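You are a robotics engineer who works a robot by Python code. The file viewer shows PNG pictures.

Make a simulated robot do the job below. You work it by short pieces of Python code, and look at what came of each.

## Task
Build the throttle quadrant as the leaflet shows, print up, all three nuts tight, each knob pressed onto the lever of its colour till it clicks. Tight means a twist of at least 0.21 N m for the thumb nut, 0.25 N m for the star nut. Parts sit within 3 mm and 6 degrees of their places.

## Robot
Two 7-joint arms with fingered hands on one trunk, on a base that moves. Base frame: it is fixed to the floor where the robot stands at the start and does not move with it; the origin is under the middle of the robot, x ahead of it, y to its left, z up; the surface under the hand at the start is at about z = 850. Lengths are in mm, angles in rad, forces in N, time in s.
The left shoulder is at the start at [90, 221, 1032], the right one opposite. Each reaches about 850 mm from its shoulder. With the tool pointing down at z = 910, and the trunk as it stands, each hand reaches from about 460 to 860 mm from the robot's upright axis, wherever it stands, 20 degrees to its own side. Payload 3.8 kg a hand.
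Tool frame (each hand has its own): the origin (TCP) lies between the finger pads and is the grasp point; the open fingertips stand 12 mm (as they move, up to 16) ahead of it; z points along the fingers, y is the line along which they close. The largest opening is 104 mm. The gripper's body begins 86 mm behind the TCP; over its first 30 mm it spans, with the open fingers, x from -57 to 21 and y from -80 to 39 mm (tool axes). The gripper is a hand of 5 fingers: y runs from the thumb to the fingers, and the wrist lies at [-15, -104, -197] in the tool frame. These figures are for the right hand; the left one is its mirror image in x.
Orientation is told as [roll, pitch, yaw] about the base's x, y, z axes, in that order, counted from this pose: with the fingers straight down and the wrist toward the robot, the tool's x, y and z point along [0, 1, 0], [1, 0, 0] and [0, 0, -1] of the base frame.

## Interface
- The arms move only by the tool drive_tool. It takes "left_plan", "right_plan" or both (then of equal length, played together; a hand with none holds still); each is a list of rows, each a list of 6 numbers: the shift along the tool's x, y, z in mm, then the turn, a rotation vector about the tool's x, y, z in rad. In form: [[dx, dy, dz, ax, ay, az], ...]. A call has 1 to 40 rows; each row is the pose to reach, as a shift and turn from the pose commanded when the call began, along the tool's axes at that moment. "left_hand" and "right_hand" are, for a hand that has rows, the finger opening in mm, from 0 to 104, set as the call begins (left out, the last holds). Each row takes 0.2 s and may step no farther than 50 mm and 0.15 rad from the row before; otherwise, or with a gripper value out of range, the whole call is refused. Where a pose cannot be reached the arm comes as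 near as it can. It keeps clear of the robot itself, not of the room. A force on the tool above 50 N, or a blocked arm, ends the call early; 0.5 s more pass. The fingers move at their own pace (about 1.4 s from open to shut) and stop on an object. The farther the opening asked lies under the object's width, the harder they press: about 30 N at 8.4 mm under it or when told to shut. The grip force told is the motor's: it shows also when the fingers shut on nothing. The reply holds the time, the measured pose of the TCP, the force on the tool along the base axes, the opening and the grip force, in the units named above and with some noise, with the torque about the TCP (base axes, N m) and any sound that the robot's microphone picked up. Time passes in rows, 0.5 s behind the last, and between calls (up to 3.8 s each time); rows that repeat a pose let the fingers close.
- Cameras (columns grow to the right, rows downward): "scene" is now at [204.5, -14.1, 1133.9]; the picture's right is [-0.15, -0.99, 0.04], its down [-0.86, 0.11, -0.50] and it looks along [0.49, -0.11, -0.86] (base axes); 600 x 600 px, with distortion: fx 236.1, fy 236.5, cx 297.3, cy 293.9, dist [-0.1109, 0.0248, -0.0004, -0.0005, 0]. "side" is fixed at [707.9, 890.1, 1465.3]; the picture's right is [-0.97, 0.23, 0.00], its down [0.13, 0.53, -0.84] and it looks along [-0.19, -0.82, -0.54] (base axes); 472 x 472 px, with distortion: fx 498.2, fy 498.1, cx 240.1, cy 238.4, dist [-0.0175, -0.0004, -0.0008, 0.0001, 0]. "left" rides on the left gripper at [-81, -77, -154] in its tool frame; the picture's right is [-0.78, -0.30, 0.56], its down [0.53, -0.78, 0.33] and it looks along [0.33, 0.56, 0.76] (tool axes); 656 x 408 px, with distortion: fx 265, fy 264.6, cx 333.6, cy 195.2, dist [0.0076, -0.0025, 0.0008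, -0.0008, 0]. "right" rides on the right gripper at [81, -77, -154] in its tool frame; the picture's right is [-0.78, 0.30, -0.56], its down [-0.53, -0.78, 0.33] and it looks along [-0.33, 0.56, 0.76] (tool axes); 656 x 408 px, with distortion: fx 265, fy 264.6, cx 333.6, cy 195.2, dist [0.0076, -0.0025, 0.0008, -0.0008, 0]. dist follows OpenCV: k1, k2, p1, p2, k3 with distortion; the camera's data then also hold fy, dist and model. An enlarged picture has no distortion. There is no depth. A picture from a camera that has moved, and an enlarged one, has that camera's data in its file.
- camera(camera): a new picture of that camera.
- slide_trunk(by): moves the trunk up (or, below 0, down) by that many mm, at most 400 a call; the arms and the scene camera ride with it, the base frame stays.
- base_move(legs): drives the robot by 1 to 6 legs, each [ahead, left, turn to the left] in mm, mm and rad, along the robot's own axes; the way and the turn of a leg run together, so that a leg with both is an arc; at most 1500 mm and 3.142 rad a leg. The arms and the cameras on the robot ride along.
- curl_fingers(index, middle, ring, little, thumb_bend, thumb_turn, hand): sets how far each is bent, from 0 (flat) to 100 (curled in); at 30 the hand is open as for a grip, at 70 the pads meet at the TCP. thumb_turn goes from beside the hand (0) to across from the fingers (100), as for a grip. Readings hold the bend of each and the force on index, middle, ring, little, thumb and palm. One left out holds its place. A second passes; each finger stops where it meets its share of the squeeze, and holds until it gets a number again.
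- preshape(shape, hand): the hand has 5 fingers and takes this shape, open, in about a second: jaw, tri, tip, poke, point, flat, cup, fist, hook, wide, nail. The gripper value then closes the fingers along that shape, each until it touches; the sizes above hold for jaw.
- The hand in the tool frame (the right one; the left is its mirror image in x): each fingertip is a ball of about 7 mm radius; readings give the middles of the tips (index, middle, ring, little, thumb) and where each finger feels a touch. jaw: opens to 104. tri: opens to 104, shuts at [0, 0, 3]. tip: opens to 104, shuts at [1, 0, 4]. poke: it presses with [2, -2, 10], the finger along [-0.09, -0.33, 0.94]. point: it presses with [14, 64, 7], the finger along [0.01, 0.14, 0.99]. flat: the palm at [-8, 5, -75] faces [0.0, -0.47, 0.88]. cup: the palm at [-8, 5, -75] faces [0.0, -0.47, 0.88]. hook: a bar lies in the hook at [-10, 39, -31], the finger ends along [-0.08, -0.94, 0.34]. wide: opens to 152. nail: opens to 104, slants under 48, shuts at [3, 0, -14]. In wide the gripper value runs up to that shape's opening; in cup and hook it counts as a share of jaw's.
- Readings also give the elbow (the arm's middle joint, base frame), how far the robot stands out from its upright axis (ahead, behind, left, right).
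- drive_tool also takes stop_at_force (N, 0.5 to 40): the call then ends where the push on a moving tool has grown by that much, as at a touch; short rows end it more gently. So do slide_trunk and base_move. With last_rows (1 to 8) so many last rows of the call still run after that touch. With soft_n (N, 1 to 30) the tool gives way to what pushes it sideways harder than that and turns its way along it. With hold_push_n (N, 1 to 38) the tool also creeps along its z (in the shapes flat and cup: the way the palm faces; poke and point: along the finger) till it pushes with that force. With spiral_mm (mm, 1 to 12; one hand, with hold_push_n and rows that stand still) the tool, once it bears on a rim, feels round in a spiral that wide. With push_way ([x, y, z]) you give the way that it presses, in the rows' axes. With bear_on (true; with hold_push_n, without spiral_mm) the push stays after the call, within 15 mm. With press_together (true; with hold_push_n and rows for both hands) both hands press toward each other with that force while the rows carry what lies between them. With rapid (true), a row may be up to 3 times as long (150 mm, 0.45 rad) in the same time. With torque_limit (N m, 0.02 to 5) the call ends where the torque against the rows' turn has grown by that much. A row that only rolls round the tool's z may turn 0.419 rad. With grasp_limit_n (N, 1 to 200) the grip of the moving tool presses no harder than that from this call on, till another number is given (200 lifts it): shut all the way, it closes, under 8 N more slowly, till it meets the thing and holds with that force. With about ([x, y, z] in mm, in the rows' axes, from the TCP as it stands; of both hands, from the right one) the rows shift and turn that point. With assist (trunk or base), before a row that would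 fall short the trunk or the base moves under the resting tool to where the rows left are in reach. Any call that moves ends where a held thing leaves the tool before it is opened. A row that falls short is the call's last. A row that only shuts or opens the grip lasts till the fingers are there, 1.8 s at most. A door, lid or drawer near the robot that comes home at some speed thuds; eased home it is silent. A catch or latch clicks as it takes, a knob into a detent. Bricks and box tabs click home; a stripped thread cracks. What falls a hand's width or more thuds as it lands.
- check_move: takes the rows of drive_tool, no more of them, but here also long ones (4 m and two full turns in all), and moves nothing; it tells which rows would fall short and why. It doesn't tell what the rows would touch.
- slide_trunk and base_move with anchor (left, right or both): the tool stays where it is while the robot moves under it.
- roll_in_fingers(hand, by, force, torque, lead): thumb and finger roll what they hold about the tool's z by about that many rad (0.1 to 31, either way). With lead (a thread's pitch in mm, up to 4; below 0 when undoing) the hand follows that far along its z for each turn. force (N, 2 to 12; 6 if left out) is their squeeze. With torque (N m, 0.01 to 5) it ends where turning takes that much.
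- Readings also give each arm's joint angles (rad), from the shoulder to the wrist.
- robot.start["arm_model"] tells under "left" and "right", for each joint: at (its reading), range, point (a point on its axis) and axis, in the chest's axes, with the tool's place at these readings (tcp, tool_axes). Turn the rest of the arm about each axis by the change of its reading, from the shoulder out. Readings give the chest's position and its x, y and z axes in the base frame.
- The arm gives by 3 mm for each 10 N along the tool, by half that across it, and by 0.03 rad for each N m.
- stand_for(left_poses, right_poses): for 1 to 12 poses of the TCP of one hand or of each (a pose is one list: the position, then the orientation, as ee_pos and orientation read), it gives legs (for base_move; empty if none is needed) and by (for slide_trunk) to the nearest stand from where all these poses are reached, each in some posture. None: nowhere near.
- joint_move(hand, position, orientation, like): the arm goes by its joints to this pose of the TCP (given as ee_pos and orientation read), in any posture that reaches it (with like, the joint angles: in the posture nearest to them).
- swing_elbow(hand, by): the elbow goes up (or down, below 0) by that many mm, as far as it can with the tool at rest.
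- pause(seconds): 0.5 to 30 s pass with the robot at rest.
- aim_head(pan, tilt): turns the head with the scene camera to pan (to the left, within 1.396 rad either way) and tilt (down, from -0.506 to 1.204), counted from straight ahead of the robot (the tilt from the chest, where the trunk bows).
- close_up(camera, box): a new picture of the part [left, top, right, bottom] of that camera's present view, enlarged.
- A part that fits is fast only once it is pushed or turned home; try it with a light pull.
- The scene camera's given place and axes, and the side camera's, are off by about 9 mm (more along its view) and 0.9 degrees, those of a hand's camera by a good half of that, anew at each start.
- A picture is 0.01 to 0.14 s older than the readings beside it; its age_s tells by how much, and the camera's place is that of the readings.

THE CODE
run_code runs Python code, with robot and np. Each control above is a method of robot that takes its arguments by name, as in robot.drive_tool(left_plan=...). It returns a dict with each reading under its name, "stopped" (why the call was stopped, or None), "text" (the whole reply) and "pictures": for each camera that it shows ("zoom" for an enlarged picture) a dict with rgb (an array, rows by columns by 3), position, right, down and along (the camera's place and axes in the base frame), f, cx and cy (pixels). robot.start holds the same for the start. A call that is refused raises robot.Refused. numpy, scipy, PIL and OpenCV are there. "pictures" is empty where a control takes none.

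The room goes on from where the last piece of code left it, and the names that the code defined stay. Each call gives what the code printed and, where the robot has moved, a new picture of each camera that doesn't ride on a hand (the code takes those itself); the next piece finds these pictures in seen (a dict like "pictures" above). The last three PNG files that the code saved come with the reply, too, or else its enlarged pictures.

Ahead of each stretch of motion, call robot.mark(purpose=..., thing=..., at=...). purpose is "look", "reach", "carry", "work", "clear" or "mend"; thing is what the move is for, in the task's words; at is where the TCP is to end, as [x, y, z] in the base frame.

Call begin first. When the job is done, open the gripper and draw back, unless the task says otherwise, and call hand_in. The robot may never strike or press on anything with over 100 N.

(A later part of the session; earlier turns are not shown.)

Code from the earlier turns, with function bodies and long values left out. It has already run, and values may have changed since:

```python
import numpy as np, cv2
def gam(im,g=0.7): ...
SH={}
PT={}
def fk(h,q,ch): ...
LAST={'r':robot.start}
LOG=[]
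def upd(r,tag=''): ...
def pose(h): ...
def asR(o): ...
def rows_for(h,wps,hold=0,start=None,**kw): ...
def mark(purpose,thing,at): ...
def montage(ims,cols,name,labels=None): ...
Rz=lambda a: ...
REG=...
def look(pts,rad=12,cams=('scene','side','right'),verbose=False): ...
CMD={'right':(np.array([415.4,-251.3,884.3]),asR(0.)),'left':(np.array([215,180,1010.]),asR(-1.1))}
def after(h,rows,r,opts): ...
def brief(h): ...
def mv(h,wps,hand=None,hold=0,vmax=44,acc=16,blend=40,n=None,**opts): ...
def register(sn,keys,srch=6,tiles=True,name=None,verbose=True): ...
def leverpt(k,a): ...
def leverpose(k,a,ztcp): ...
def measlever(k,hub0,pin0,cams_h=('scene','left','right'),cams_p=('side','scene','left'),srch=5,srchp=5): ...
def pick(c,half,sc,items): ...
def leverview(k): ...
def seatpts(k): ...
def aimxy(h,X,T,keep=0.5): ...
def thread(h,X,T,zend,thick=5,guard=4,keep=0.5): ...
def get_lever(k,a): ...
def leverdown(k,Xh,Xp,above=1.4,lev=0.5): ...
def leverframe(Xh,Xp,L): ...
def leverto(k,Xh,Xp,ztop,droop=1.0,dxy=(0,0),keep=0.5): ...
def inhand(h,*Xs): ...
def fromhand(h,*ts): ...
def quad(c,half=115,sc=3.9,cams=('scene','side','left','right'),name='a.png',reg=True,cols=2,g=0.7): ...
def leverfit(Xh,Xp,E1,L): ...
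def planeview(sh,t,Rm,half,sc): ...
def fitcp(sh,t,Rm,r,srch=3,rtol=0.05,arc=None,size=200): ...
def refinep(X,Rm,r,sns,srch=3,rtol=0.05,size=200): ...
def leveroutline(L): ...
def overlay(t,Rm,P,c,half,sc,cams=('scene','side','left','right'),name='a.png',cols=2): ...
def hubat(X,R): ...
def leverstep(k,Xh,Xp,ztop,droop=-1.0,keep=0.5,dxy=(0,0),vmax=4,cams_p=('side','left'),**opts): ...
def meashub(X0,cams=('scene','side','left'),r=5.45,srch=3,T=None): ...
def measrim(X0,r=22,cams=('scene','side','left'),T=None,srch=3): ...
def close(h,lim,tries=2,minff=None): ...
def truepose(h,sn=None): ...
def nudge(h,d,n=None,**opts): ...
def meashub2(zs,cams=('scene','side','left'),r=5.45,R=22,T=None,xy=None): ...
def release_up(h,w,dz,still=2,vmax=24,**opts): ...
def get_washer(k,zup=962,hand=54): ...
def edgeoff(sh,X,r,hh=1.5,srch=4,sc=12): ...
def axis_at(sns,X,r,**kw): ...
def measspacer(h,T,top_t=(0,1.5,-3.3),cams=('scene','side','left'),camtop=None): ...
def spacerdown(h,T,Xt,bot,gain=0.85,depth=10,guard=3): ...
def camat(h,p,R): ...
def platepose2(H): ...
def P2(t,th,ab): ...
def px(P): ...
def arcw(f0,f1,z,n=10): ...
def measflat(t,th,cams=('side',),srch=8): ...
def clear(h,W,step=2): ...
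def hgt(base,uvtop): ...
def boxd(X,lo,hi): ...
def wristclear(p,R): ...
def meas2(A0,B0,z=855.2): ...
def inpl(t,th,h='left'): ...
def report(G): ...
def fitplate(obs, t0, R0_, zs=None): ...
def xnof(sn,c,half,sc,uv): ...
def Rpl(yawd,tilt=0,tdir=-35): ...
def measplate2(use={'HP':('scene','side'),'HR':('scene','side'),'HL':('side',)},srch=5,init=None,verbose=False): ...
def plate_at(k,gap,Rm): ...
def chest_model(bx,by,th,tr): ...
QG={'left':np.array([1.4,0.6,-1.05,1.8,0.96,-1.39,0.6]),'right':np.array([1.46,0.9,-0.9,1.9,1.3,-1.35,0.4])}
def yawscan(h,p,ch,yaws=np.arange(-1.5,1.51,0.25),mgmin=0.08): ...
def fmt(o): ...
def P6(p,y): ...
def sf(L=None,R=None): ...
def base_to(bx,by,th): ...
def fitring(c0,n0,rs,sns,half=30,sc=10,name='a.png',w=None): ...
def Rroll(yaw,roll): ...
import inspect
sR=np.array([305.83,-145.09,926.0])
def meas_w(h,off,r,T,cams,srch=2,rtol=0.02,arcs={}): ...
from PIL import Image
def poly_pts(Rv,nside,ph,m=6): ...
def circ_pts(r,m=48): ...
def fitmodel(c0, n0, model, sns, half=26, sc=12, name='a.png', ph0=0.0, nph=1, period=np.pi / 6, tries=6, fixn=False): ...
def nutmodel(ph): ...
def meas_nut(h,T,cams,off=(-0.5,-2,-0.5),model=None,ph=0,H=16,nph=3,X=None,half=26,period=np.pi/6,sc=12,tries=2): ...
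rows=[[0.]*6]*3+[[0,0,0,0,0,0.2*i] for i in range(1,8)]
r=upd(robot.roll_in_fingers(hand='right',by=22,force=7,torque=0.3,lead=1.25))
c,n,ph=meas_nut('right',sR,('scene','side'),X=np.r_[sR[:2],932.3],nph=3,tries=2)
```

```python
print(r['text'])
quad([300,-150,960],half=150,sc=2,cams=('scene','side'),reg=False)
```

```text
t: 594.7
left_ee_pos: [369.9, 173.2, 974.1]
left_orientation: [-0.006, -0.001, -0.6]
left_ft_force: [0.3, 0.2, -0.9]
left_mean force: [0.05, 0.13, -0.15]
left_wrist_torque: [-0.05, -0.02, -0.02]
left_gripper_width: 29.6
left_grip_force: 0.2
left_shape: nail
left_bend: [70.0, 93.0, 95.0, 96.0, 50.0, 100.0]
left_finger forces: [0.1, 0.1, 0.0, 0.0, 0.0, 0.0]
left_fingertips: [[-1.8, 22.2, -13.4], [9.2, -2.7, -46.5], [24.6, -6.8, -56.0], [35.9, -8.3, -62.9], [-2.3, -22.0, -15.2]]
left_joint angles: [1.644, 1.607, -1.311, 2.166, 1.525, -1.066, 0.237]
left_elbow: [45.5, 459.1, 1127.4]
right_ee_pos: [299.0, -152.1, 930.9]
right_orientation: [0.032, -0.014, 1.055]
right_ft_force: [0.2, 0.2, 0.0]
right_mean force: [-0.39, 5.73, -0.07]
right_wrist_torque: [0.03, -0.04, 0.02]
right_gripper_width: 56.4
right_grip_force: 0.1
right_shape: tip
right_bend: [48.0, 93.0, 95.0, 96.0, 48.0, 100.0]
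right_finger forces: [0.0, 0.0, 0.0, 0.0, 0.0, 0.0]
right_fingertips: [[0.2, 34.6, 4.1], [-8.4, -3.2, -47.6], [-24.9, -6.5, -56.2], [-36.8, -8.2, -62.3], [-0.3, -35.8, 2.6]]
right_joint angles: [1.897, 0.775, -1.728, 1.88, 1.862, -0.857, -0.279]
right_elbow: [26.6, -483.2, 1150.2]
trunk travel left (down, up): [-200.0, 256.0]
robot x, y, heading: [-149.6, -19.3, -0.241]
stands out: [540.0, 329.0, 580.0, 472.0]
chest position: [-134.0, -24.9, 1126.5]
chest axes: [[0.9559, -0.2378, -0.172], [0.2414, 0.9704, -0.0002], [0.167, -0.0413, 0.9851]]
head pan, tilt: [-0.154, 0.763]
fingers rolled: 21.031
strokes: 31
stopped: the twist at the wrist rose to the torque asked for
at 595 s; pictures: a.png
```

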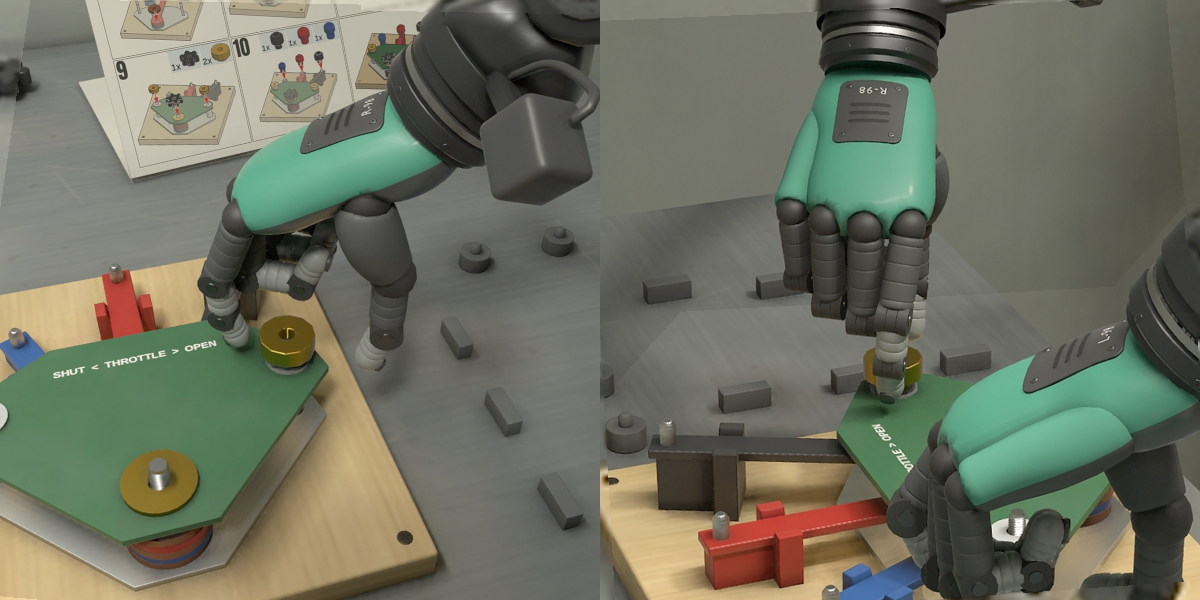

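```python
mark('work','thumb nut',[306.3,-144.8,931])
mv('right',[(np.array([306.3,-144.8,931.0]),asR(0.98))],hand=38,vmax=6,acc=4)
p,R=pose('right'); print('nut in tool',R.T@(np.r_[sR[:2],932]-p))
r=close('right',25)
c,n,ph0=meas_nut('right',sR,('scene','side'),X=np.r_[sR[:2],932.1],ph=ph,nph=1,tries=3)
```

```text
t 596.4 right [306.8, -144.0, 930.4] [0.002, 0.001, 0.982] F [0.7, 0.2, 0.1] T [0.0, 0.01, 0.04] w 38.4 g 0.0 ff [0.0, 0.0, 0.0, 0.0, 0.0, 0.0] elbow [33.3, -473.8, 1157.0]
  off cmd [ 0.5  0.8 -0.6] [0.02 0.13 0.11]
nut in tool [ 0.2  -1.45 -1.6 ]
t 597.9 right [305.9, -144.6, 929.2] [0.002, 0.001, 0.982] F [-0.44, -0.18, -0.02] T [0.02, -0.04, -0.06] w 22.9 g 25.4 ff [21.7, 0.0, 0.0, 0.0, 22.7, 0.0] elbow [31.4, -476.1, 1160.4]
  off cmd [-0.4  0.2 -1.8] [0.02 0.13 0.11]
   tips [[0.1, 17.2, 2.1], [-8.3, -4.4, -51.5], [-24.1, -7.1, -60.4], [-36.0, -7.2, -65.7], [1.8, -19.2, 2.8]] touch [[0.7, 14.1, 2.8], None, None, None, [0.1, -13.3, 2.8]]
top [ 306.05 -145.23  931.88] n [ 0.02 -0.01  1.  ] tilt 1.3 dir -38 ph 11.7 cost -0.578
bottom off [ -0.08   0.1  -10.12] top in tool [-0.46 -0.44 -2.68]
at 598 s; pictures: scene, side, a.png
```

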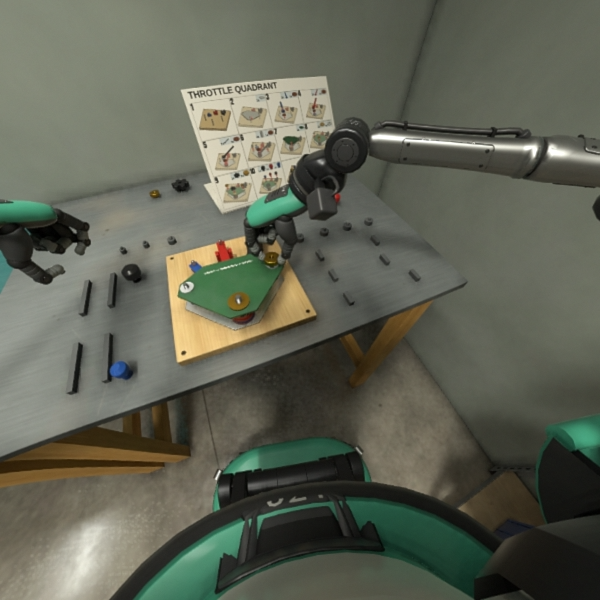

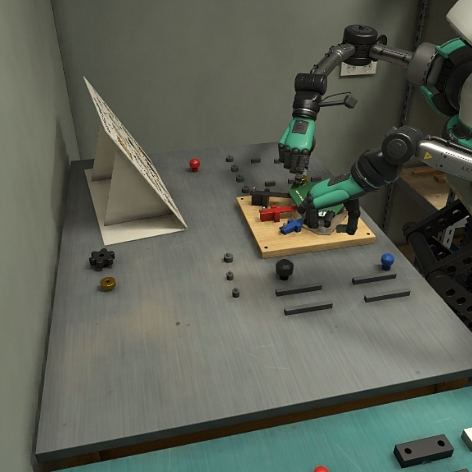

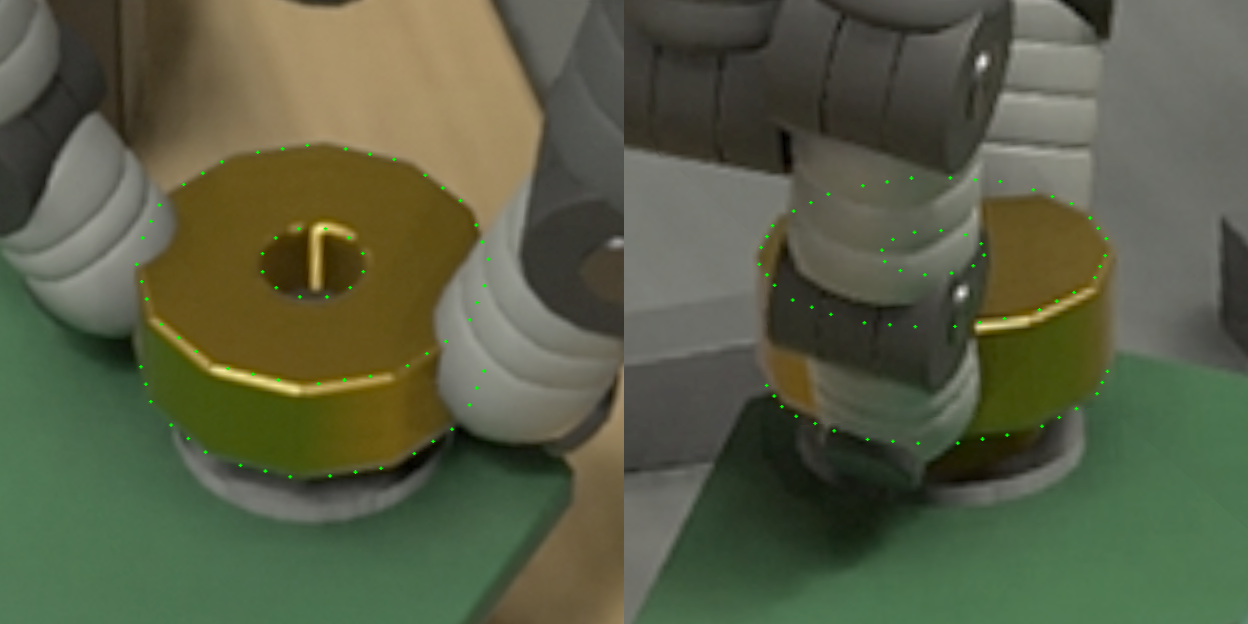

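```python
rows=[[0,0,0,0,0,0.035*i] for i in range(1,15)]
r=upd(robot.drive_tool(right_plan=rows,torque_limit=0.34)); brief('right'); CMD['right']=pose('right')
print(r['right_fingertips'],r.get('right_touch'))
c,n,ph1=meas_nut('right',sR,('scene','side'),X=np.r_[sR[:2],932.1],ph=ph0,nph=3,tries=2)
```

```text
t 602.3 right [307.9, -144.6, 931.3] [0.001, 0.004, 0.506] F [1.3, -1.3, -1.7] T [0.05, 0.01, 0.33] w 19.9 g 24.7 ff [25.6, 0.1, 0.0, 0.1, 25.9, 0.0] elbow [31.4, -471.2, 1179.9]
[[0.1, 17.2, 2.1], [-7.8, -2.2, -58.6], [-24.9, -3.5, -65.6], [-36.6, -4.6, -69.6], [-0.8, -19.2, 2.7]] [[-0.9, 14.3, 2.8], None, None, None, [0.6, -15.3, 3.1]]
top [ 306.   -145.17  931.88] n [ 0.01 -0.03  1.  ] tilt 1.6 dir -67 ph 33.7 cost -0.592
bottom off [ -0.     0.35 -10.11] top in tool [ 0.42 -1.94 -0.57]
at 602 s; pictures: scene, side, a.png
```

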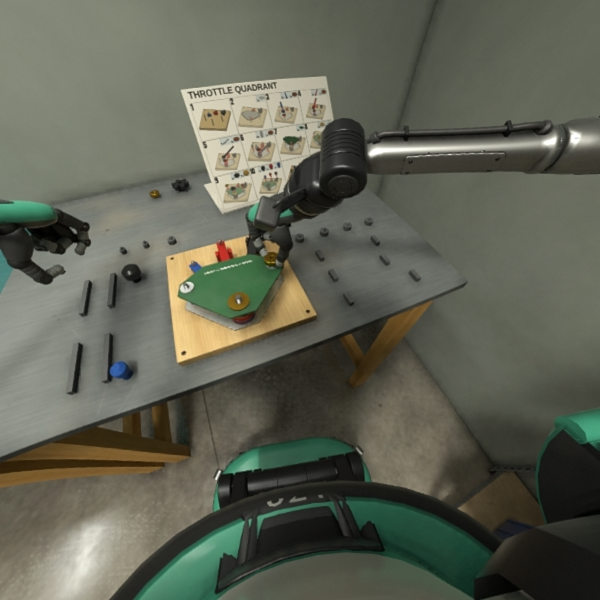

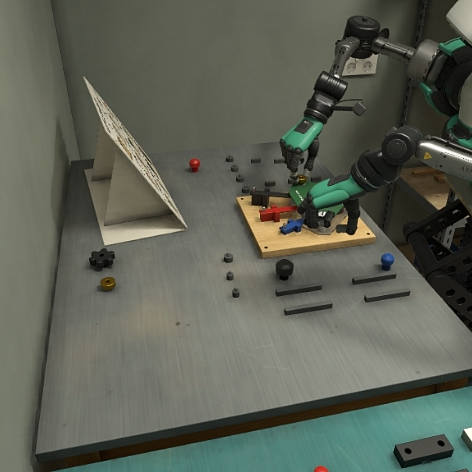

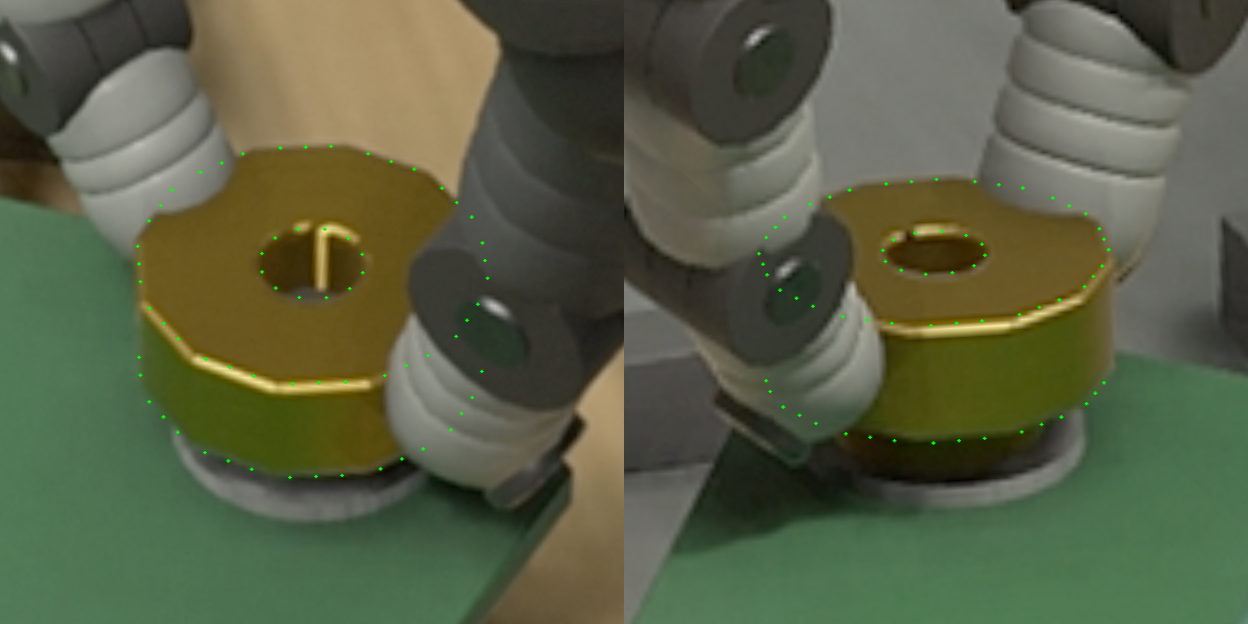

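```python
sc_=SH['tscene']; sd_=SH['tside']
z1=robot.close_up(camera='scene',box=[130,60,350,280])['pictures']['zoom']['rgb']
z2=robot.close_up(camera='side',box=[60,60,300,300])['pictures']['zoom']['rgb']
print(z1.shape,z2.shape)
Image.fromarray(z1).save('a.png'); Image.fromarray(z2).save('b.png')
```

```text
(obs)
(c, half, sc, items)
(600, 600, 3) (472, 472, 3)
at 602 s; pictures: a.png, b.png
```

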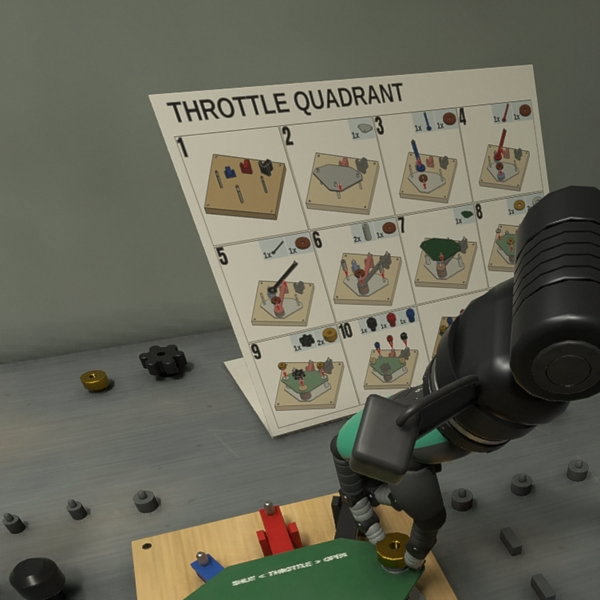

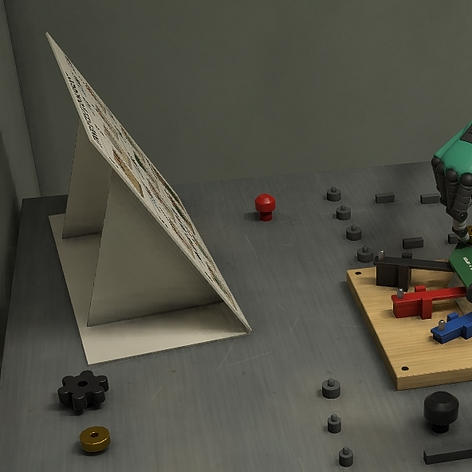

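```python
P1=robot.close_up(camera='scene',box=[130,60,350,280])['pictures']['zoom']; P2=robot.close_up(camera='side',box=[60,60,300,300])['pictures']['zoom']
def ray(P,uv):
    d=np.array(P['along'])+np.array(P['right'])*(uv[0]-P['cx'])/P['f']+np.array(P['down'])*(uv[1]-P['cy'])/P['f']; return np.array(P['position']),d/np.linalg.norm(d)
def tri2(rs):
    A=sum(np.eye(3)-np.outer(d,d) for o,d in rs); b=sum((np.eye(3)-np.outer(d,d))@o for o,d in rs); X=np.linalg.solve(A,b); return X,[np.linalg.norm(np.cross(X-o,d)) for o,d in rs]
print('star',tri2([ray(P1,(163,355)),ray(P2,(84,385))]))
print('BL',tri2([ray(P1,(274,436)),ray(P2,(250,331))]))
print('TR',tri2([ray(P1,(533,65)),ray(P2,(47,33))]))
print('foot back L',tri2([ray(P1,(223,362)),ray(P2,(88,363))]))
o,d=ray(P1,(149,96))
for y in(-70,-85,-100): print(o+d*(y-o[1])/d[1])
print('TL',tri2([ray(P1,(149,96)),ray(P2,(62,137))]))
q=np.array(LAST['r']['right_joint angles']); ch=chest_model(*LAST['r']['robot x, y, heading'],75)
o=fk('right',q,ch); print([np.shape(x) for x in o]); print(o[-1] if len(o)>2 else o)
print(QG)
```

```text
star (array([789.54, -13.05, 863.22]), [np.float64(2.765548738346986), np.float64(2.765548738347032)])
BL (array([ 597.11, -108.26,  846.86]), [np.float64(2.583360287883727), np.float64(2.583360287883504)])
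TR (array([ 800.4 , -505.61, 1107.32]), [np.float64(3.942574403857369), np.float64(3.942574403857023)])
foot back L (array([786.5 , -81.13, 845.37]), [np.float64(4.451653104726436), np.float64(4.451653104726219)])
[-160.23  -70.   1261.28]
[ 672.15  -85.   1117.6 ]
[1504.54 -100.    973.92]
TL (array([ 774.23,  -89.19, 1107.  ]), [np.float64(7.318185870766436), np.float64(7.3181858707664915)])
[(3,), (3, 3), (7, 3), (7, 3)]
[[-0.24 -0.97  0.  ]
 [ 0.28 -0.07 -0.96]
 [ 0.54 -0.82  0.22]
 [-0.05  0.23  0.97]
 [ 0.5   0.85 -0.17]
 [ 0.83 -0.41  0.39]
 [ 0.52  0.29 -0.8 ]]
{'left': array([ 1.4 ,  0.6 , -1.05,  1.8 ,  0.96, -1.39,  0.6 ]), 'right': array([ 1.46,  0.9 , -0.9 ,  1.9 ,  1.3 , -1.35,  0.4 ])}
at 602 s; pictures: 4785_zoom.png, 4786_zoom.png
```

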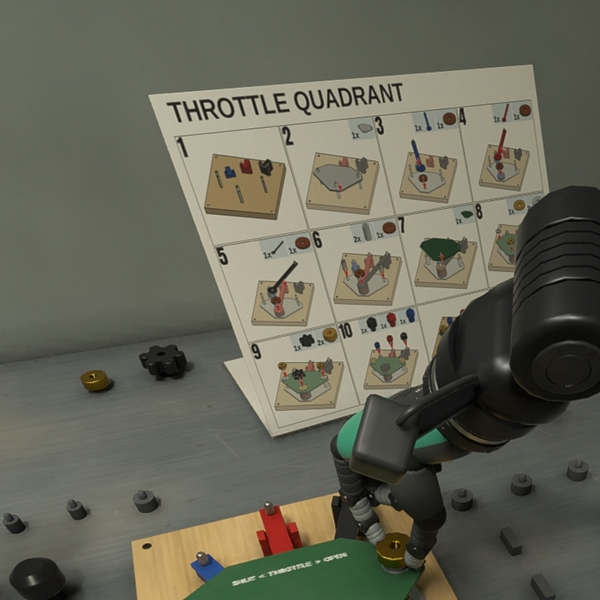

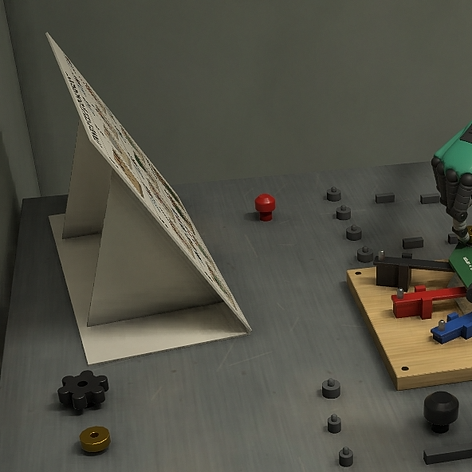

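```python
ys=np.arange(-1.5,1.51,0.25)
for b in [(0,20,0.0),(-20,20,0.0),(-40,20,0.0),(-20,0,0.1),(-20,20,-0.1)]:
    for tr in (75,):
        ch=chest_model(*b,tr)
        print(b,tr,'R star',fmt(yawscan('right',[790,-2,872],ch,ys)),'| L nut',fmt(yawscan('left',[780,81,866],ch,ys)))
seats={k:seatpts(k)[2] for k in ('blue','red','black')}; print(seats)
for b in [(-200,-100,0.0),(-220,-60,0.0),(-200,-60,-0.1),(-230,-20,-0.15),(-180,-100,0.0)]:
    ch=chest_model(*b,75); print(b)
    for h,nm,p_ in [('right','pivot',[244,-66,938]),('left','studL',[307,13,932]),('left','blueknob',[212,146,876]),('left','bluepin',seats['blue']+[0,0,12]),('left','blackknob',[433,131,880]),('left','blackpin',seats['black']+[0,0,12]),('right','redknob',[529,-409,876]),('right','redpin',seats['red']+[0,0,12])]:
        print('   ',h,nm,fmt(yawscan(h,p_,ch,ys)))
```

```text
(0, 20, 0.0) 75 R star - | L nut -
(-20, 20, 0.0) 75 R star - | L nut -
(-40, 20, 0.0) 75 R star - | L nut -
(-20, 0, 0.1) 75 R star - | L nut -
(-20, 20, -0.1) 75 R star - | L nut -
{'blue': array([390.92,  -1.64, 897.1 ]), 'red': array([422.34, -66.92, 907.1 ]), 'black': array([ 422.88, -146.64,  917.1 ])}
(-200, -100, 0.0)
    right pivot -1.50..1.50(0.65)
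    left studL -1.50..1.50(0.69)
    left blueknob -1.50..-0.50(0.50)
    left bluepin -1.50..1.50(0.86)
    left blackknob -1.50..1.50(0.91)
    left blackpin -1.50..1.00(0.70)
    right redknob -1.25..0.50(0.94)
    right redpin -1.00..1.50(0.75)
(-220, -60, 0.0)
    right pivot -1.50..1.50(0.68)
    left studL -1.50..1.50(0.79)
    left blueknob -1.50..1.50(0.53)
    left bluepin -1.50..1.50(0.87)
    left blackknob -1.50..1.50(0.91)
    left blackpin -1.50..0.50(0.53)
    right redknob -1.00..0.25(0.75)
    right redpin -1.25..1.50(0.80)
(-200, -60, -0.1)
    right pivot -1.50..1.50(0.70)
    left studL -1.50..1.50(0.72)
    left blueknob -1.50..-0.75(0.38)
    left bluepin -1.50..1.50(0.86)
    left blackknob -1.50..1.50(0.91)
    left blackpin -1.50..1.00(0.75)
    right redknob -1.00..0.25(0.73)
    right redpin -1.00..1.50(0.69)
(-230, -20, -0.15)
    right pivot -1.50..1.50(0.75)
    left studL -1.50..1.50(0.73)
    left blueknob -1.50..1.50(0.42)
    left bluepin -1.50..1.50(0.86)
    left blackknob -1.50..1.50(0.91)
    left blackpin -1.50..0.75(0.64)
    right redknob -
    right redpin -1.00..1.25(0.62)
(-180, -100, 0.0)
    right pivot -1.50..1.50(0.57)
    left studL -1.50..1.50(0.69)
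    left blueknob -1.50..-0.75(0.43)
    left bluepin -1.50..1.50(0.85)
    left blackknob -1.50..1.50(0.91)
    left blackpin -1.50..1.00(0.75)
    right redknob -1.25..0.75(0.95)
    right redpin -1.25..1.50(0.80)
at 602 s; pictures: none, as the robot has not moved
```

```python
for yl,yr in [(-0.2,0.2),(0,0),(-0.3,0.3)]:
    r_=robot.stand_for(left_poses=[[780,81,866,0,0,yl]],right_poses=[[790,-2,872,0,0,yr]]); print(r_['text'][:300])
for b in [(0,30,0.0),(0,30,0.1),(-20,30,0.1),(20,30,0.05),(0,30,0.2),(0,30,0.3),(-20,30,0.4),(-40,30,0.5),(-40,0,0.5)]:
    for tr in (75,0,-60):
        ch=chest_model(*b,tr)
        print(b,tr,'R star',fmt(yawscan('right',[790,-2,872],ch,ys)),'| L nut',fmt(yawscan('left',[780,81,866],ch,ys)))
```

```text
legs: None
by: None
legs: None
by: None
legs: None
by: None
(0, 30, 0.0) 75 R star - | L nut -
(0, 30, 0.0) 0 R star 0.00..0.25(0.16) | L nut -0.50..0.25(0.47)
(0, 30, 0.0) -60 R star -0.25..0.50(0.47) | L nut -0.75..0.50(0.57)
(0, 30, 0.1) 75 R star - | L nut -
(0, 30, 0.1) 0 R star -0.50..0.75(0.61) | L nut -
(0, 30, 0.1) -60 R star -0.75..1.00(0.70) | L nut -0.50..0.25(0.32)
(-20, 30, 0.1) 75 R star - | L nut -
(-20, 30, 0.1) 0 R star 0.00..0.25(0.38) | L nut -
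(-20, 30, 0.1) -60 R star -0.50..0.75(0.61) | L nut -
(20, 30, 0.05) 75 R star 0.00..0.25(0.37) | L nut -
(20, 30, 0.05) 0 R star -0.50..0.75(0.60) | L nut -0.50..0.50(0.47)
(20, 30, 0.05) -60 R star -0.75..1.00(0.68) | L nut -0.75..0.75(0.55)
(0, 30, 0.2) 75 R star -0.25..0.50(0.64) | L nut -
(0, 30, 0.2) 0 R star -0.75..1.00(0.83) | L nut -
(0, 30, 0.2) -60 R star -1.00..1.00(0.71) | L nut -
(0, 30, 0.3) 75 R star -0.75..0.75(0.87) | L nut -
(0, 30, 0.3) 0 R star -1.00..1.00(0.80) | L nut -
(0, 30, 0.3) -60 R star -1.00..1.25(0.69) | L nut -
(-20, 30, 0.4) 75 R star -0.75..0.75(0.89) | L nut -
(-20, 30, 0.4) 0 R star -1.00..1.00(0.80) | L nut -
(-20, 30, 0.4) -60 R star -1.25..1.25(0.68) | L nut -
(-40, 30, 0.5) 75 R star -0.75..0.75(0.88) | L nut -
(-40, 30, 0.5) 0 R star -1.00..1.00(0.80) | L nut -
(-40, 30, 0.5) -60 R star -1.25..1.25(0.67) | L nut -
(-40, 0, 0.5) 75 R star -0.50..0.75(0.84) | L nut -
(-40, 0, 0.5) 0 R star -1.00..1.00(0.80) | L nut -
(-40, 0, 0.5) -60 R star -1.00..1.25(0.67) | L nut -
at 602 s; pictures: scene, side
```

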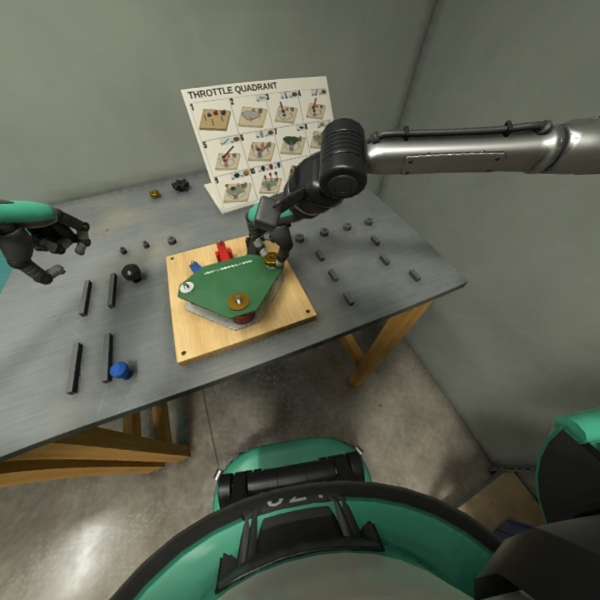

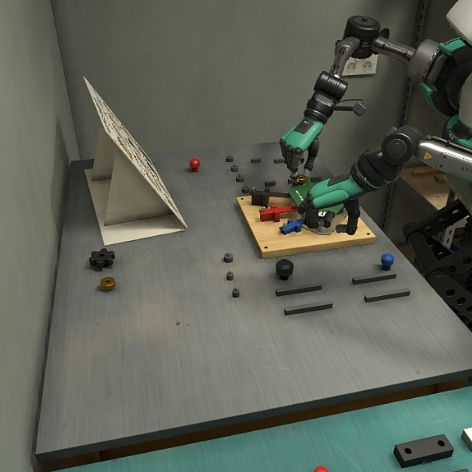

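```python
for b in [(-20,10,-0.2),(-20,10,-0.3),(-30,10,-0.35),(-40,0,-0.4)]:
    ch=chest_model(*b,75); print(b,'L nut',fmt(yawscan('left',[780,81,866],ch,ys)))
for b in [(-20,20,0.25),(-20,20,0.35),(-30,20,0.4),(-20,0,0.35)]:
    ch=chest_model(*b,75); print(b,'R star',fmt(yawscan('right',[790,-2,872],ch,ys)))
P=robot.close_up(camera='scene',box=[340,330,600,590])['pictures']['zoom']; Image.fromarray(gam(P['rgb'])).save('a.png')
PZ=P
P=robot.close_up(camera='side',box=[322,60,472,360])['pictures']['zoom']; Image.fromarray(gam(P['rgb'])).save('b.png')
print([l for l in LOG if 'base' in str(l)][:30] if LOG and not isinstance(LOG[0],dict) else type(LOG[0]))
```

```text
3, -19.7, 3.1]]\nright_joint angles: [1.461, 1.367, -0.86, 2.049, 1.604, -1.344, 0.18]\nright_elbow: [-3.4, -302.3, 1111.3]\ntrunk travel left (down, up): [-198.0, 258.0]\nrobot x, y, heading: [-147.5, 200.6, -0.0]\nstands out: [622.0, 345.0, 442.0, 573.0]\nchest position: [-124.0, 200.2, 1124.4]\nchest axes: [[0.9846, 0.0004, -0.1749], [-0.0006, 1.0, -0.0011], [0.1749, 0.0012, 0.9846]]\nhead pan, tilt: [-0.154, 0.763]', 't': 299.9, 'left_ee_pos': [417.3, 240.1, 961.4], 'left_orientation': [-0.003, -0.033, -0.451], 'left_ft_force': [0.7, -0.1, -0.5], 'left_wrist_torque': [-0.04, 0.02, 0.01], 'left_gripper_width': 23.1, 'left_grip_force': 0.0, 'left_shape': 'tri', 'left_bend': [60.0, 61.0, 95.0, 96.0, 61.0, 100.0], 'left_finger forces': [0.0, 0.1, 0.1, 0.0, 0.0, 0.0], 'left_fingertips': [[-8.7, 18.7, 4.1], [9.1, 19.4, 3.7], [24.2, -6.9, -55.0], [36.0, -8.7, -61.0], [0.6, -19.6, 2.3]], 'left_joint angles': [1.407, 0.604, -1.065, 1.819, 0.965, -1.374, 0.62], 'left_elbow': [160.7, 562.5, 1046.0], 'right_ee_pos': [331.9, -69.9, 1049.6], 'right_orientation': [-0.003, 0.001, 0.501], 'right_ft_force': [0.7, -0.5,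 0.2], 'right_wrist_torque': [0.04, -0.04, 0.01], 'right_gripper_width': 23.0, 'right_grip_force': 0.0, 'right_shape': 'tri', 'right_bend': [61.0, 61.0, 95.0, 96.0, 61.0, 100.0], 'right_finger forces': [0.1, 0.0, 0.0, 0.0, 0.0, 0.0], 'right_fingertips': [[9.2, 19.3, 4.3], [-7.8, 18.1, 4.1], [-25.6, -7.2, -55.3], [-35.9, -8.7, -61.9], [-0.3, -19.7, 3.1]], 'right_joint angles': [1.461, 1.367, -0.86, 2.049, 1.604, -1.344, 0.18], 'right_elbow': [-3.4, -302.3, 1111.3], 'trunk travel left (down, up)': [-198.0, 258.0], 'robot x, y, heading': [-147.5, 200.6, -0.0], 'stands out': [622.0, 345.0, 442.0, 573.0], 'chest position': [-124.0, 200.2, 1124.4], 'chest axes': [[0.9846, 0.0004, -0.1749], [-0.0006, 1.0, -0.0011], [0.1749, 0.0012, 0.9846]], 'head pan, tilt': [-0.154, 0.763]}), ('base', {'stopped': None, 'text': 't: 356.7\nleft_ee_pos: [257.4, -33.1, 1025.5]\nleft_orientation: [-1.511, -1.335, 1.062]\nleft_ft_force: [0.8, 0.8, -1.3]\nleft_wrist_torque: [0.08, 0.06, 0.01]\nleft_gripper_width: 7.3\nleft_grip_force: 7.6\nleft_shape: fingers\nleft_bend: [78.0, 78.0, 100.0, 100.0, 70.0, 100.0]\nleft_finger forces: [3.3, 3.3, 0.0, 0.0, 8.5, 0.0]\nleft_fingertips: [[-5.0, -10.0, -8.2], [9.3, -6.8, -10.4], [24.6, -10.5, -61.6], [36.3, -8.8, -67.2], [2.9, -24.7, 5.9]]\nleft_touch: [[-4.6, -15.0, -8.6], [13.4, -12.9, -6.3], -, -, [1.9, -20.3, 6.6]]\nleft_joint angles: [-0.079, -0.063, -0.108, 2.197, 2.395, -0.302, -2.093]\nleft_elbow: [-240.5, 63.6, 830.5]\nright_ee_pos: [218.8, -405.9, 1049.2]\nright_orientation: [-0.003, 0.001, 0.5]\nright_ft_force: [0.1, -0.6, -0.7]\nright_wrist_torque: [0.01, 0.01, 0.01]\nright_gripper_width: 23.0\nright_grip_force: 0.0\nright_shape: tri\nright_bend: [61.0, 61.0, 95.0, 96.0, 61.0, 100.0]\nright_finger forces: [0.0, 0.0, 0.1, 0.0, 0.1, 0.0]\nright_fingertips: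 [[9.2, 19.3, 4.3], [-7.8, 18.1, 4.1], [-25.6, -7.2, -55.3], [-35.9, -8.7, -61.9], [-0.3, -19.7, 3.1]]\nright_joint angles: [1.459, 1.368, -0.862, 2.049, 1.602, -1.342, 0.18]\nright_elbow: [-114.2, -637.9, 1114.0]\ntrunk travel left (down, up): [-199.0, 257.0]\nrobot x, y, heading: [-255.3, -132.7, -0.001]\nstands out: [535.0, 389.0, 361.0, 575.0]\nchest position: [-236.7, -135.3, 1125.8]\nchest axes: [[0.9849, -0.0012, -0.1731], [0.0013, 1.0, 0.0005], [0.1731, -0.0007, 0.9849]]\nhead pan, tilt: [-0.154, 0.763]', 't': 356.7, 'left_ee_pos': [257.4, -33.1, 1025.5], 'left_orientation': [-1.511, -1.335, 1.062], 'left_ft_force': [0.8, 0.8, -1.3], 'left_wrist_torque': [0.08, 0.06, 0.01], 'left_gripper_width': 7.3, 'left_grip_force': 7.6, 'left_shape': 'fingers', 'left_bend': [78.0, 78.0, 100.0, 100.0, 70.0, 100.0], 'left_finger forces': [3.3, 3.3, 0.0, 0.0, 8.5, 0.0], 'left_fingertips': [[-5.0, -10.0, -8.2], [9.3, -6.8, -10.4], [24.6, -10.5, -61.6], [36.3, -8.8, -67.2], [2.9, -24.7, 5.9]], 'left_touch': [[-4.6, -15.0, -8.6], [13.4, -12.9, -6.3], None, None, [1.9, -20.3, 6.6]], 'left_joint angles': [-0.079, -0.063, -0.108, 2.197, 2.395, -0.302, -2.093], 'left_elbow': [-240.5, 63.6, 830.5], 'right_ee_pos': [218.8, -405.9, 1049.2], 'right_orientation': [-0.003, 0.001, 0.5], 'right_ft_force': [0.1, -0.6, -0.7], 'right_wrist_torque': [0.01, 0.01, 0.01], 'right_gripper_width': 23.0, 'right_grip_force': 0.0, 'right_shape': 'tri', 'right_bend': [61.0, 61.0, 95.0, 96.0, 61.0, 100.0], 'right_finger forces': [0.0, 0.0, 0.1, 0.0, 0.1, 0.0], 'right_fingertips': [[9.2, 19.3, 4.3], [-7.8, 18.1, 4.1], [-25.6, -7.2, -55.3], [-35.9, -8.7, -61.9], [-0.3, -19.7, 3.1]], 'right_joint angles': [1.459, 1.368, -0.862, 2.049, 1.602, -1.342, 0.18], 'right_elbow': [-114.2, -637.9, 1114.0], 'trunk travel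 left (down, up)': [-199.0, 257.0], 'robot x, y, heading': [-255.3, -132.7, -0.001], 'stands out': [535.0, 389.0, 361.0, 575.0], 'chest position': [-236.7, -135.3, 1125.8], 'chest axes': [[0.9849, -0.0012, -0.1731], [0.0013, 1.0, 0.0005], [0.1731, -0.0007, 0.9849]], 'head pan, tilt': [-0.154, 0.763]}), ('base', {'stopped': None, 'text': 't: 375.6\nleft_ee_pos: [470.3, 14.8, 1001.5]\nleft_orientation: [-0.001, -0.001, -0.451]\nleft_ft_force: [-0.4, -0.9, -0.6]\nleft_wrist_torque: [0.03, -0.05, -0.01]\nleft_gripper_width: 12.1\nleft_grip_force: 0.1\nleft_shape: fingers\nleft_bend: [77.0, 78.0, 100.0, 100.0, 58.0, 100.0]\nleft_finger forces: [0.1, 0.0, 0.0, 0.0, 0.1, 0.0]\nleft_fingertips: [[-4.4, -7.1, -8.2], [10.1, -6.4, -11.7], [24.6, -10.5, -61.6], [36.3, -8.8, -67.2], [2.4, -32.0, 2.2]]\nleft_joint angles: [1.499, 0.855, -1.026, 1.74, 1.105, -1.403, 0.574]\nleft_elbow: [210.5, 326.5, 1081.8]\nright_ee_pos: [243.6, -398.3, 1050.2]\nright_orientation: [-0.004, 0.0, 0.256]\nright_ft_force: [0.5, -0.2, -0.2]\nright_wrist_torque: [-0.01, -0.01, 0.0]\nright_gripper_width: 23.0\nright_grip_force: 0.0\nright_shape: tri\nright_bend: [61.0, 61.0, 95.0, 96.0, 61.0, 100.0]\nright_finger forces: [0.0, 0.0, 0.0, 0.0, 0.1, 0.0]\nright_fingertips: [[9.2, 19.3, 4.3], [-7.8, 18.1, 4.1], [-25.6, -7.2, -55.3], [-35.9, -8.7, -61.9], [-0.3, -19.7, 3.1]]\nright_joint angles: [1.461, 1.367, -0.86, 2.049, 1.604, -1.346, 0.18]\nright_elbow: [-135.3, -541.2, 1113.4]\ntrunk travel left (down, up): [-198.0, 258.0]\nrobot x, y, heading: [-149.5, -19.3, -0.241]\nstands out: [645.0, 329.0, 502.0, 575.0]\nchest position: [-134.1, -25.6, 1124.7]\nchest axes: [[0.9556, -0.2377, -0.174], [0.2415, 0.9704, 0.0006], [0.1687, -0.0426, 0.9847]]\nhead pan, tilt: [-0.154, 0.763]', 't': 375.6, 'left_ee_pos': [470.3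, 14.8, 1001.5], 'left_orientation': [-0.001, -0.001, -0.451], 'left_ft_force': [-0.4, -0.9, -0.6], 'left_wrist_torque': [0.03, -0.05, -0.01], 'left_gripper_width': 12.1, 'left_grip_force': 0.1, 'left_shape': 'fingers', 'left_bend': [77.0, 78.0, 100.0, 100.0, 58.0, 100.0], 'left_finger forces': [0.1, 0.0, 0.0, 0.0, 0.1, 0.0], 'left_fingertips': [[-4.4, -7.1, -8.2], [10.1, -6.4, -11.7], [24.6, -10.5, -61.6], [36.3, -8.8, -67.2], [2.4, -32.0, 2.2]], 'left_joint angles': [1.499, 0.855, -1.026, 1.74, 1.105, -1.403, 0.574], 'left_elbow': [210.5, 326.5, 1081.8], 'right_ee_pos': [243.6, -398.3, 1050.2], 'right_orientation': [-0.004, 0.0, 0.256], 'right_ft_force': [0.5, -0.2, -0.2], 'right_wrist_torque': [-0.01, -0.01, 0.0], 'right_gripper_width': 23.0, 'right_grip_force': 0.0, 'right_shape': 'tri', 'right_bend': [61.0, 61.0, 95.0, 96.0, 61.0, 100.0], 'right_finger forces': [0.0, 0.0, 0.0, 0.0, 0.1, 0.0], 'right_fingertips': [[9.2, 19.3, 4.3], [-7.8, 18.1, 4.1], [-25.6, -7.2, -55.3], [-35.9, -8.7, -61.9], [-0.3, -19.7, 3.1]], 'right_joint angles': [1.461, 1.367, -0.86, 2.049, 1.604, -1.346, 0.18], 'right_elbow': [-135.3, -541.2, 1113.4], 'trunk travel left (down, up)': [-198.0, 258.0], 'robot x, y, heading': [-149.5, -19.3, -0.241], 'stands out': [645.0, 329.0, 502.0, 575.0], 'chest position': [-134.1, -25.6, 1124.7], 'chest axes': [[0.9556, -0.2377, -0.174], [0.2415, 0.9704, 0.0006], [0.1687, -0.0426, 0.9847]], 'head pan, tilt': [-0.154, 0.763]})]
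at 602 s; pictures: a.png, b.png
```

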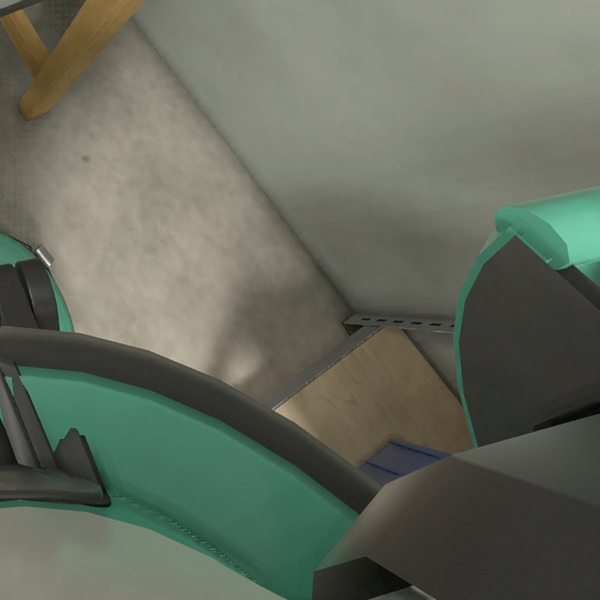

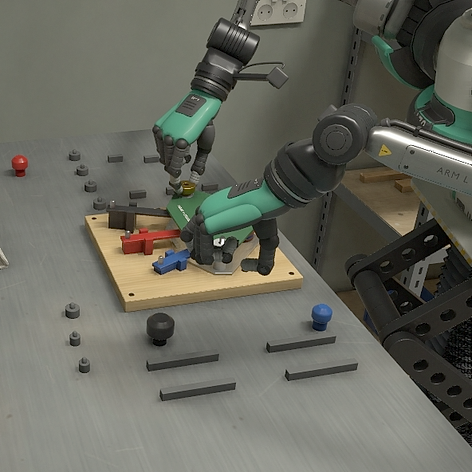

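```python
print([(l[1]['robot x, y, heading'],round(l[1]['chest position'][2])) for l in LOG if l[0]=='base'])
for b in [(-20,10,-0.2),(-20,10,-0.3),(-30,10,-0.35),(-40,0,-0.4)]:
    ch=chest_model(*b,75); print(b,'L nut',fmt(yawscan('left',[780,81,866],ch,ys)))
for b in [(-20,20,0.25),(-20,20,0.35),(-30,20,0.4),(-20,0,0.35)]:
    ch=chest_model(*b,75); print(b,'R star',fmt(yawscan('right',[790,-2,872],ch,ys)))
o,d=ray(PZ,(345,322)); print('shelf post foot',o-d*o[2]/d[2])
o,d=ray(PZ,(135,20)); print('wall',o-d*o[2]/d[2])
```

```text
[([-147.5, 200.6, -0.0], 1124), ([-255.3, -132.7, -0.001], 1126), ([-149.5, -19.3, -0.241], 1125)]
(-20, 10, -0.2) L nut -0.50..0.50(0.63)
(-20, 10, -0.3) L nut -0.75..0.75(0.87)
(-30, 10, -0.35) L nut -0.75..0.75(0.87)
(-40, 0, -0.4) L nut -0.75..0.75(0.89)
(-20, 20, 0.25) R star -0.25..0.50(0.47)
(-20, 20, 0.35) R star -0.50..0.75(0.78)
(-30, 20, 0.4) R star -0.50..0.75(0.78)
(-20, 0, 0.35) R star -0.50..0.75(0.72)
shelf post foot [-426.11 -893.68    0.  ]
wall [ 293.07 -925.92    0.  ]
at 602 s; pictures: none, as the robot has not moved
```

```python
pc,Rc=CMD['right']
mark('clear','thumb nut',[290,-245,990])
W=[(pc+[0,0,32],Rc,0.6),(np.array([290,-245,990.]),asR(0.1))]
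rows=[[0.]*6]*3+rows_for('right',W,start=CMD['right'],vmax=40,acc=12,blend=15)
r=upd(robot.drive_tool(right_plan=rows,right_hand=58)); brief('right'); after('right',rows,r,{})
PT['nutRon']=np.array([305.95,-145.2,932.0])
c,n,ph1=meas_nut('right',sR,('scene','side'),X=np.r_[sR[:2],932.1],ph=ph1,nph=1,tries=3)
```

```text
t 606.7 right [288.9, -245.3, 988.6] [-0.002, 0.0, 0.091] F [0.3, 0.2, -0.3] T [0.01, -0.01, 0.0] w 59.3 g 0.1 ff [0.0, 0.0, 0.0, 0.0, 0.0, 0.0] elbow [-39.1, -512.0, 1197.0]
  off cmd [-1.1 -0.3 -1.4] [-0.11 -0.01 -0.52]
top [ 306.02 -145.27  932.01] n [ 0.01 -0.03  1.  ] tilt 1.6 dir -80 ph 35.7 cost -0.738
bottom off [ 0.11  0.27 -9.98] top in tool [98.17 26.14 56.39]
at 607 s; pictures: scene, side, a.png
```

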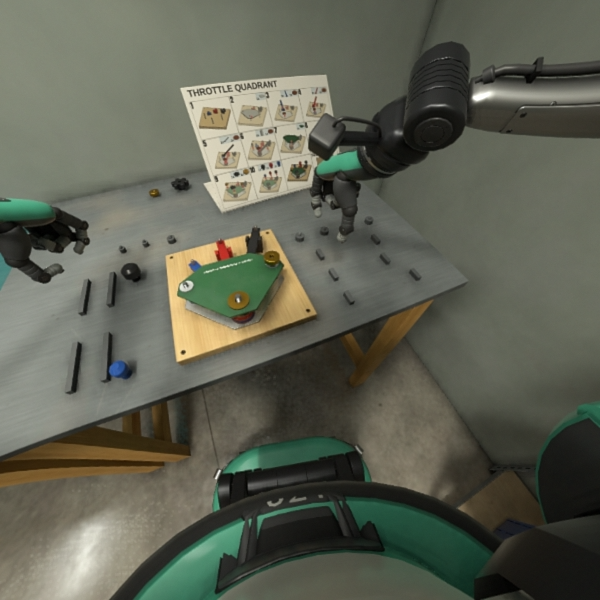

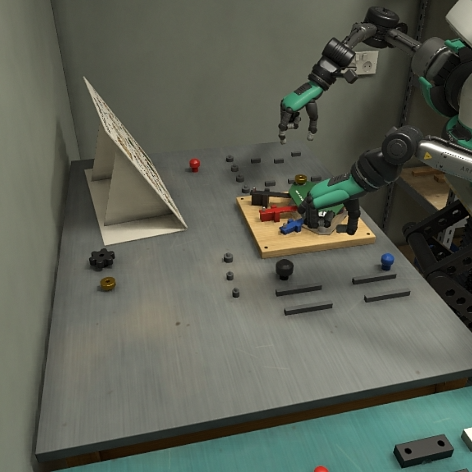

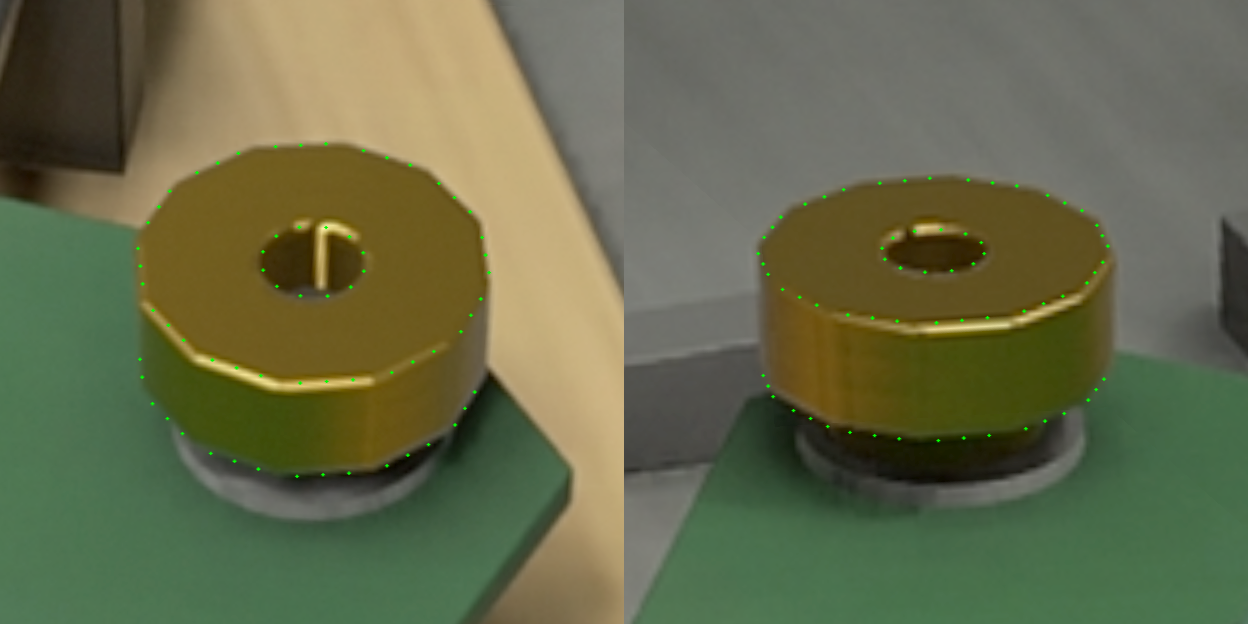

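```python
nL=np.array([780.1,80.6,867.1]); st=np.array([790.2,-2.2,875.0])
mark('reach','thumb nut',[780,80.6,866.5])
r=upd(robot.preshape(shape='tip',hand='left')); brief('left')
base_to(-20,10,-0.26)
REG['scene']=[]
look([nL,st],35,('scene','side'))
c,n,phL=fitmodel(nL,[0,0,1],nutmodel,['tside'],nph=3,tries=2,fixn=True,name='b.png')
v=[gam(SH[s].facing(st,40,8)[0]) for s in('tscene','tside')]
montage(v,2,'a.png')
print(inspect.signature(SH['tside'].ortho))
```

```text
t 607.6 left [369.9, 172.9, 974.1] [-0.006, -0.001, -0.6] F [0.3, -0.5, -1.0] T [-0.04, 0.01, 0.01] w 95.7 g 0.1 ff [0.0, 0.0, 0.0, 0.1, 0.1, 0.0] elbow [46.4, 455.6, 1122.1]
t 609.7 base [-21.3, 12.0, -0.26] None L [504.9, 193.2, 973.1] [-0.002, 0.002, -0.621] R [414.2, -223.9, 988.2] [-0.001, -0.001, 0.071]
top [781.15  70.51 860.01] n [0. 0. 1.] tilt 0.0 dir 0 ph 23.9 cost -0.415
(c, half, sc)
at 612 s; pictures: scene, side, b.png, a.png
```

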